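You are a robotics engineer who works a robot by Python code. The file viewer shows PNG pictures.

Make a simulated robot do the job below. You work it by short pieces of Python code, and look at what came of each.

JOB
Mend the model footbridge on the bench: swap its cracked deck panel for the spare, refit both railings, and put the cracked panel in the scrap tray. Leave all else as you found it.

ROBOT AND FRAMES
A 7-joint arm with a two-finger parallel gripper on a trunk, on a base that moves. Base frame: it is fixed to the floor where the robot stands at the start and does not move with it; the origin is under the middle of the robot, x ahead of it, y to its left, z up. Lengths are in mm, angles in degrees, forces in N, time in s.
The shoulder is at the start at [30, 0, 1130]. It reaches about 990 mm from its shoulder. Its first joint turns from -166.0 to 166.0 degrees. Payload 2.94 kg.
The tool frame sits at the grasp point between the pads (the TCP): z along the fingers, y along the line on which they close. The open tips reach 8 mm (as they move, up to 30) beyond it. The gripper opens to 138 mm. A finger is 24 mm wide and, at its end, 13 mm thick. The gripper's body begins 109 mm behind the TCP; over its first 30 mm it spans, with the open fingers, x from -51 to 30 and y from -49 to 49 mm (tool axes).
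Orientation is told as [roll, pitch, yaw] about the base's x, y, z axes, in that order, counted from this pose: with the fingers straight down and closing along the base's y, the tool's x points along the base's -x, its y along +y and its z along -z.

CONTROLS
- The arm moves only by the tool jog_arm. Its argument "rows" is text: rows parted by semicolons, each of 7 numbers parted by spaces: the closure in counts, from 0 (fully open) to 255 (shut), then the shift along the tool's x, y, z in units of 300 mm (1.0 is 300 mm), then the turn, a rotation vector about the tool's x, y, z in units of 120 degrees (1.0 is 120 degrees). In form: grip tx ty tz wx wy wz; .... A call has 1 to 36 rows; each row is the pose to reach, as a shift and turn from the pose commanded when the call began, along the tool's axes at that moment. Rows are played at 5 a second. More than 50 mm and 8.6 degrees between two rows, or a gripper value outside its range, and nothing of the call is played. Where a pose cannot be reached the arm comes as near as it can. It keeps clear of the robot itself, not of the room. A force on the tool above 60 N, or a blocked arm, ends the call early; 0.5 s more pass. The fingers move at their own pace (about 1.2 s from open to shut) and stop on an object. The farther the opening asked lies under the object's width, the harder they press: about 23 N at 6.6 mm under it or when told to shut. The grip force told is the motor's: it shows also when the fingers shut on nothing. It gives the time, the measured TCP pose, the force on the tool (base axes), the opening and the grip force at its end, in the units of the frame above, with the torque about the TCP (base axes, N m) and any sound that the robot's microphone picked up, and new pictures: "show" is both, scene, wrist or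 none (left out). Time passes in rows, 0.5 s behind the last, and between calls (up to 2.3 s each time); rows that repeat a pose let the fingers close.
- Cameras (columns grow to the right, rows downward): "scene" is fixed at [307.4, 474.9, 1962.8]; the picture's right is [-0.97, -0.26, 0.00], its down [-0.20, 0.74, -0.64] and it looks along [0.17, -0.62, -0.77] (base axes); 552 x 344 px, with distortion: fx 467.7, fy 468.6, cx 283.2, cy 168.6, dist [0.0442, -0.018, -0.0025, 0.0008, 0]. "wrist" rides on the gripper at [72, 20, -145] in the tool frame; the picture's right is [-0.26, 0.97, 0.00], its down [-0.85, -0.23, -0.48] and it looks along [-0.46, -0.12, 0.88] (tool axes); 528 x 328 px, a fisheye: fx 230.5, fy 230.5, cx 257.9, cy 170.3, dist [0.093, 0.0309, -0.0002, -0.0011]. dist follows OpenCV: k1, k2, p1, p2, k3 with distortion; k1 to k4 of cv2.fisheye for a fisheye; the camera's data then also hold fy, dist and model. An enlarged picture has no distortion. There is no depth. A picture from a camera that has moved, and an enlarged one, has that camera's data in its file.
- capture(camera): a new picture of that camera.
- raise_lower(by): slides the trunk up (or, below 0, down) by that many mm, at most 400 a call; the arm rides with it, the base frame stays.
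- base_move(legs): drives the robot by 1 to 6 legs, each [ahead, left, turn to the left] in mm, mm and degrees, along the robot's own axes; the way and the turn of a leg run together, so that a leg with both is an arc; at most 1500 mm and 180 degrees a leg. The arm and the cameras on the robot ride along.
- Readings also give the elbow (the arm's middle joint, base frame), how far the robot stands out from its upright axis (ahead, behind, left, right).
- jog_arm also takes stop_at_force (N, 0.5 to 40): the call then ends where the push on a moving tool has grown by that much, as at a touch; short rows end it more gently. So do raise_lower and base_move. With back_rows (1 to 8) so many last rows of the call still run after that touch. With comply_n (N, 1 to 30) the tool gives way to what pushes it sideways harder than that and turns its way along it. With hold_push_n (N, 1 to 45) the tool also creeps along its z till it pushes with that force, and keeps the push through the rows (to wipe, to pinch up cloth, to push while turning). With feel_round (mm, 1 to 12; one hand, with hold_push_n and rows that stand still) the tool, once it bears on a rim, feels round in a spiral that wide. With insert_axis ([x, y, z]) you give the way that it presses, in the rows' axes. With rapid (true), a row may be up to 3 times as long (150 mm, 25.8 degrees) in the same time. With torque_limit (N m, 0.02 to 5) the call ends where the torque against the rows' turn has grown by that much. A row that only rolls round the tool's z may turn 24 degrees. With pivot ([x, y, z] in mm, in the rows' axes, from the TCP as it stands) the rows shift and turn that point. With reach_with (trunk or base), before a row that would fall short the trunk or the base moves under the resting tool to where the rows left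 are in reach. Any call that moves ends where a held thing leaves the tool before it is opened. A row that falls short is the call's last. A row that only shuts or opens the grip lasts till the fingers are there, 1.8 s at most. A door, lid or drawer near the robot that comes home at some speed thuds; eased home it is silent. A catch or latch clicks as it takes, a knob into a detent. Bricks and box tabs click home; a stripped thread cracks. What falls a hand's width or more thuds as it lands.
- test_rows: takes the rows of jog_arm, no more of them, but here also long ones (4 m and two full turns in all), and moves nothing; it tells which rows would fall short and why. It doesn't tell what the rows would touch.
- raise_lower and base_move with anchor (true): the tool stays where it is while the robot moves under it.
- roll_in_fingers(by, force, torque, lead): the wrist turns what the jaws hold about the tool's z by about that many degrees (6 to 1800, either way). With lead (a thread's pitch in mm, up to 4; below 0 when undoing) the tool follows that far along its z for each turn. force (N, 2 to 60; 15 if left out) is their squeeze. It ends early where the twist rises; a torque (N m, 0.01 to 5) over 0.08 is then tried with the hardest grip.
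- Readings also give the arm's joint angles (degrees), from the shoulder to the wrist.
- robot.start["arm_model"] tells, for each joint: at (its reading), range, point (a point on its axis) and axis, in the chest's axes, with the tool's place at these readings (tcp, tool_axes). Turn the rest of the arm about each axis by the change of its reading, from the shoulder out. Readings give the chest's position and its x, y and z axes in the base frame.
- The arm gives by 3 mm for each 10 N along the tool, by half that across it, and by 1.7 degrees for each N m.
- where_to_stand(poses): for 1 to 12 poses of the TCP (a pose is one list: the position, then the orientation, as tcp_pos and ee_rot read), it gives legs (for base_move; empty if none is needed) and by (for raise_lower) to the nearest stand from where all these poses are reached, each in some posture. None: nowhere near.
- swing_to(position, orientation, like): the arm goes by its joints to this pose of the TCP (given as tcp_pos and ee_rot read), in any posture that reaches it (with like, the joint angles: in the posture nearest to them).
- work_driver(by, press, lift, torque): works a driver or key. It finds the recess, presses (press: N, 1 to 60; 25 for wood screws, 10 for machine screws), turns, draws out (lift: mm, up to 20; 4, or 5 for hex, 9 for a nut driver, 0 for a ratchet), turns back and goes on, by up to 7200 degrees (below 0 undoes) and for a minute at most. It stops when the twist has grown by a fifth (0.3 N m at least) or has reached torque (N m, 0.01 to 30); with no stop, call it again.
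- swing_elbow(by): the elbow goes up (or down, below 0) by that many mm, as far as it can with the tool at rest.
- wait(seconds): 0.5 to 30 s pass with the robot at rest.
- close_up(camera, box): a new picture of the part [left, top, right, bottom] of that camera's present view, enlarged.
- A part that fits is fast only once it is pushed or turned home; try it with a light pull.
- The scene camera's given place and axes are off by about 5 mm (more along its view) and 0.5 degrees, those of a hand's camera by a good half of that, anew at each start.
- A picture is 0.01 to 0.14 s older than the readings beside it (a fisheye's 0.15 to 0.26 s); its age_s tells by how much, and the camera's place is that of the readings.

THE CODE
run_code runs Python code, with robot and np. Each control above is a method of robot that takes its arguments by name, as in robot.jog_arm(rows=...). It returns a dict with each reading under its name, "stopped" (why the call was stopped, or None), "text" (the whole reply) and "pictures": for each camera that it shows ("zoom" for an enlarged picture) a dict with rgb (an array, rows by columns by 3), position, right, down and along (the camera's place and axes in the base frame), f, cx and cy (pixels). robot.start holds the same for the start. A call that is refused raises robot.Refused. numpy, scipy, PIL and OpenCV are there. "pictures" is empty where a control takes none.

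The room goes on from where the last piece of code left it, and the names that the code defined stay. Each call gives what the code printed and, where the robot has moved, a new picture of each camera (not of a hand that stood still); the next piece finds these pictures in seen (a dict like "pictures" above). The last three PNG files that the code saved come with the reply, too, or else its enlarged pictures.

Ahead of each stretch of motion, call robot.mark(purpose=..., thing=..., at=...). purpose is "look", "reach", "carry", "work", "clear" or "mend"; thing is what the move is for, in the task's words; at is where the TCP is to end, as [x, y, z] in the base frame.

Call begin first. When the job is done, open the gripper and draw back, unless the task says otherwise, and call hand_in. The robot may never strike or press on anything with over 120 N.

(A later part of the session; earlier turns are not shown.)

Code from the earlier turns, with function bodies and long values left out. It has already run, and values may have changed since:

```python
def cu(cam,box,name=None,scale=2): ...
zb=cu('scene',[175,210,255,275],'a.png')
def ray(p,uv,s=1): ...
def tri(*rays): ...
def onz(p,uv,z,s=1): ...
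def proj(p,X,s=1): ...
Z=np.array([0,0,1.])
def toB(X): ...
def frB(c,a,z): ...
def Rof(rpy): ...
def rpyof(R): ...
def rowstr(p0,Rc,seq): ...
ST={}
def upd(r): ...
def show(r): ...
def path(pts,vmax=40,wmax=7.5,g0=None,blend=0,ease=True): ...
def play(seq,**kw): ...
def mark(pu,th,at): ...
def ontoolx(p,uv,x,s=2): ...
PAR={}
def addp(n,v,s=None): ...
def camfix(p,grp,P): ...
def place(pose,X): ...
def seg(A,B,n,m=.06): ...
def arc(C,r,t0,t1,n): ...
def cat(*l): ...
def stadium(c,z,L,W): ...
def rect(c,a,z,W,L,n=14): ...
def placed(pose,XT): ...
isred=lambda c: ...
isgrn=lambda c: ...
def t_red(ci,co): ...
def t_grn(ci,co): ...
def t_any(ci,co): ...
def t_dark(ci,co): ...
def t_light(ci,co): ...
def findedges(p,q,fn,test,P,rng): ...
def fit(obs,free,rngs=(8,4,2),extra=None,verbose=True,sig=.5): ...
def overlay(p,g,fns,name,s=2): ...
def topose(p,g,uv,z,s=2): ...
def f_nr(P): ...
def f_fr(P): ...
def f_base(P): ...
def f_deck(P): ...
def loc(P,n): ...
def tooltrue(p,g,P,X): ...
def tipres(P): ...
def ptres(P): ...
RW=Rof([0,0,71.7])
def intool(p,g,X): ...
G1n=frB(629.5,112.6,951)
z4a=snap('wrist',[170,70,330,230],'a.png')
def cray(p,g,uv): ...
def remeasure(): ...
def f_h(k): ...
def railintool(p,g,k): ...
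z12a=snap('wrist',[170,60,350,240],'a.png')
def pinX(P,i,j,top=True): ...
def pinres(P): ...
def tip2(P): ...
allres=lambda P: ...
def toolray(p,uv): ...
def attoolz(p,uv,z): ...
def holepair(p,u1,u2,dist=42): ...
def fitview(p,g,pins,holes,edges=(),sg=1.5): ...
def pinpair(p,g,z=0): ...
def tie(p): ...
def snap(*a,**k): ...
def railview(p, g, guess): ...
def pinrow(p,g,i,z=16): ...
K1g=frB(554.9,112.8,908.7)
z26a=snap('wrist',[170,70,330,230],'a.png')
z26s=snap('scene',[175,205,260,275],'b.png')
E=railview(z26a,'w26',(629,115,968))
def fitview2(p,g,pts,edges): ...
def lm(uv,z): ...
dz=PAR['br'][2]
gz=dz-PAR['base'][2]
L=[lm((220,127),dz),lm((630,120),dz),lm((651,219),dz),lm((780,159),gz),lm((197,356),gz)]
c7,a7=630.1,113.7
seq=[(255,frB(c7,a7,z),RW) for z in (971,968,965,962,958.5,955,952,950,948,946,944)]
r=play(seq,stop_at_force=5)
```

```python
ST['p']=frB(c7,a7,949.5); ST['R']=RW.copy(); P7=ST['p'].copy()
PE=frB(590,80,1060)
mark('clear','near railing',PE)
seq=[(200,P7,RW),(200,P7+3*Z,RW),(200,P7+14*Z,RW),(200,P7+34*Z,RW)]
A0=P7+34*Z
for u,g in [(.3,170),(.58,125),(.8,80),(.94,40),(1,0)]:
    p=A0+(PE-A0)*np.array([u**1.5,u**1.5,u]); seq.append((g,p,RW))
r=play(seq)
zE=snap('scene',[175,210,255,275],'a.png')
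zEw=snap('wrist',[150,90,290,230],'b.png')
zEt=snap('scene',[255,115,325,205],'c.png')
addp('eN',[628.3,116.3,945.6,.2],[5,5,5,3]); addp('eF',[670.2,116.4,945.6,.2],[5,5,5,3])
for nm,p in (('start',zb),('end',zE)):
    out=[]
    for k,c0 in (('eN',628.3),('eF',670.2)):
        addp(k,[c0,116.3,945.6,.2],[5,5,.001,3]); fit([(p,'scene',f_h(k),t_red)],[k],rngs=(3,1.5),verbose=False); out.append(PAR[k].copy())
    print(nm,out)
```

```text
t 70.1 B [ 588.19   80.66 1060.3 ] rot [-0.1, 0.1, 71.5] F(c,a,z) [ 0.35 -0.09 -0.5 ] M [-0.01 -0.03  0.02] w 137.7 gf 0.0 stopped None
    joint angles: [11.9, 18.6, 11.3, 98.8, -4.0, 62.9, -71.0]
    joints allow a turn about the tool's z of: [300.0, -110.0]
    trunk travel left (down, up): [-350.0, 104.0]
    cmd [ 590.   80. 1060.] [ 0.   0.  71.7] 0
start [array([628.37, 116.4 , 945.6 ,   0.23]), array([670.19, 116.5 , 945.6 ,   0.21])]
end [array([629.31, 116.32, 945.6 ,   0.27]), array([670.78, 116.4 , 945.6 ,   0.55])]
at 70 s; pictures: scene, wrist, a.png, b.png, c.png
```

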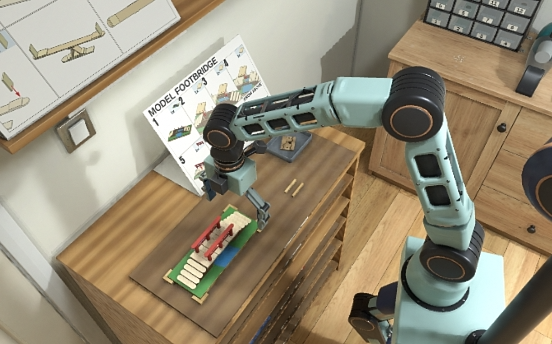

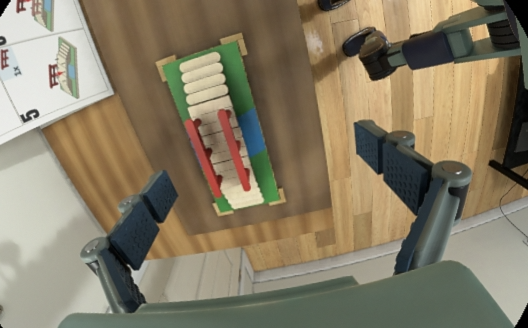

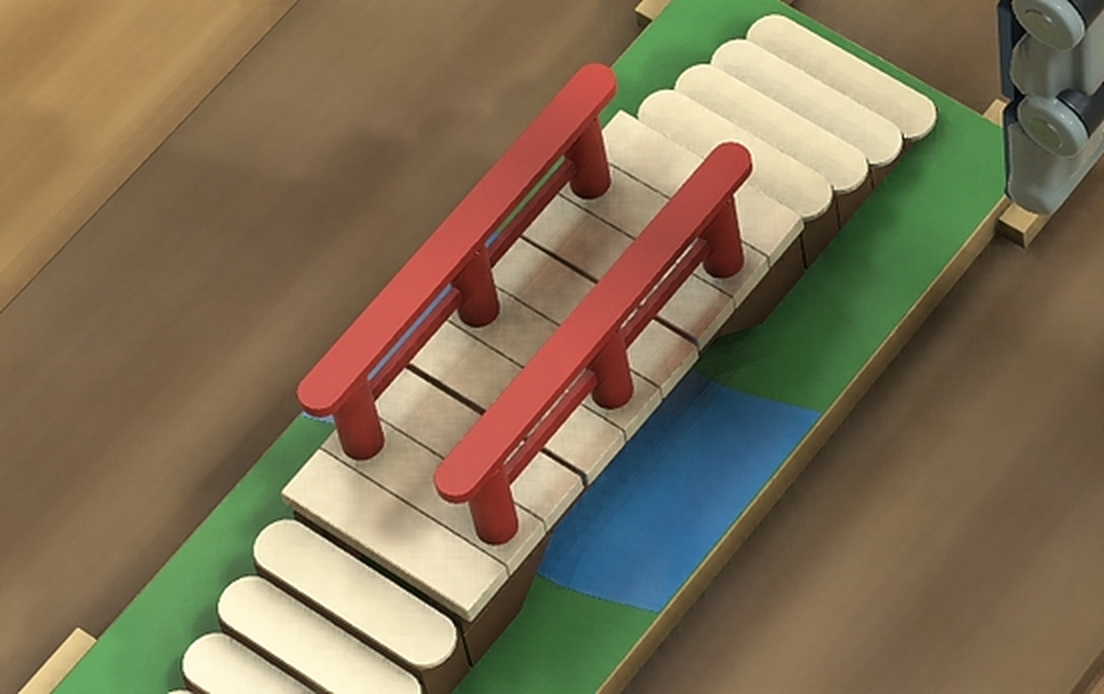

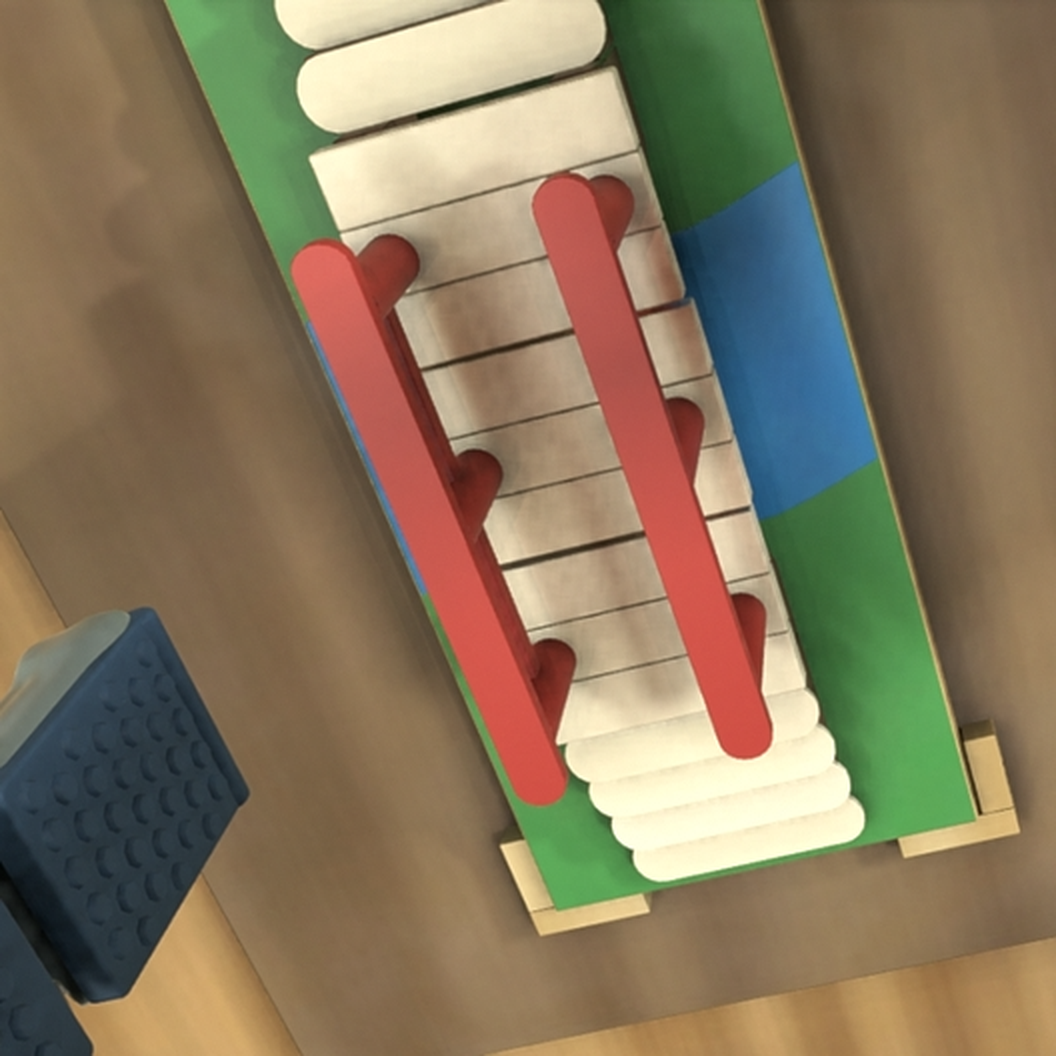

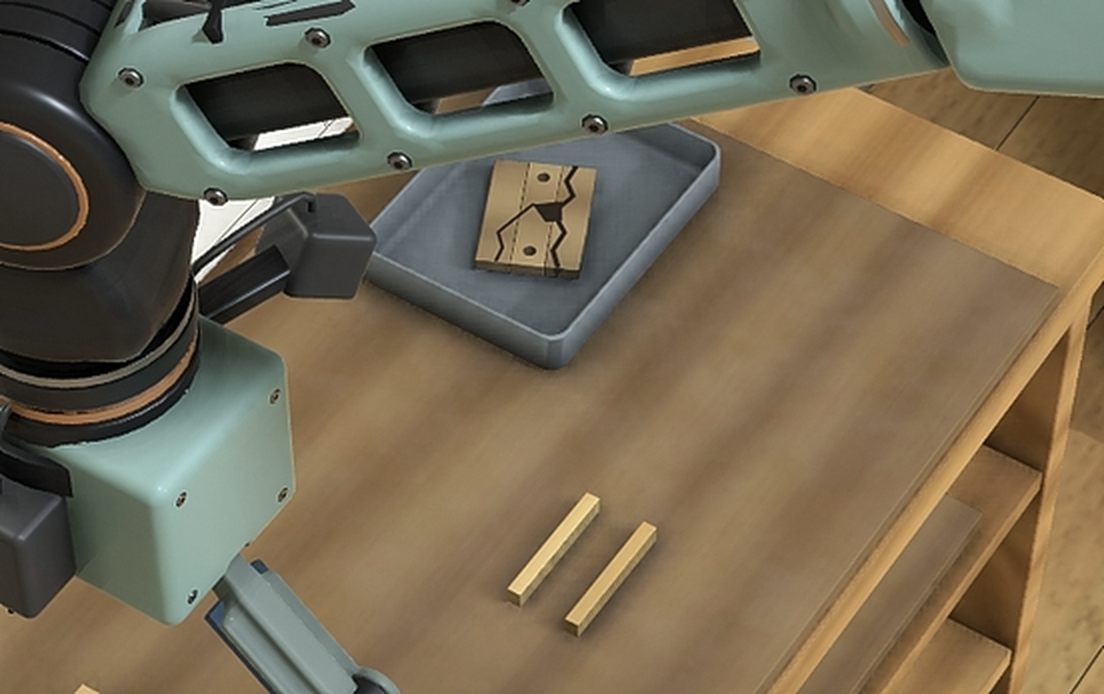

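```python
addp('vE',np.zeros(6),[1.5,1.5,1.5,.12,.12,.25])
addp('eN',[629,116.3,945.6,.2,0,0],[5,5,5,3,3,.3]); addp('eF',[670.5,116.4,945.6,.2,0,0],[5,5,5,3,3,.3])
pts=[(L[0],(309,157)),(L[1],(637,150)),(L[3],(796,163)),(lambda P:loc(P,'gn+'),(972,821)),(lambda P:loc(P,'gf+'),(555,910))]
ex=lambda P: np.concatenate([(proj(camfix(zEw,'vE',P),X(P),2)[0]-uv)/2 for X,uv in pts])
fit([(zEw,'vE',f_base,t_grn)],['vE'],rngs=(.3,3),extra=ex,verbose=False)
M=fit([(zEw,'vE',f_base,t_grn)]+[(p,g,f_h(k),t_red) for p,g in ((zEw,'vE'),(zE,'scene')) for k in ('eN','eF')],['vE','eN','eF'],rngs=(4,2,1.5),extra=ex)
print('original top',PAR['br'][2]+PAR['rail'][1])
```

```text
n/med px [(49, 0.13), (63, 0.12), (76, 0.16), (76, 0.1), (76, 0.06)]
vE [ 4.22  1.35  0.21  0.03  0.28 -0.  ]
eN [629.05 116.42 946.07   0.39   0.17   0.07]
eF [670.51 116.63 946.12   0.55   0.     0.34]
original top 945.6030369628605
at 70 s; pictures: none, as the robot has not moved
```

Request:
hand_in()

```text
Handed in.
```

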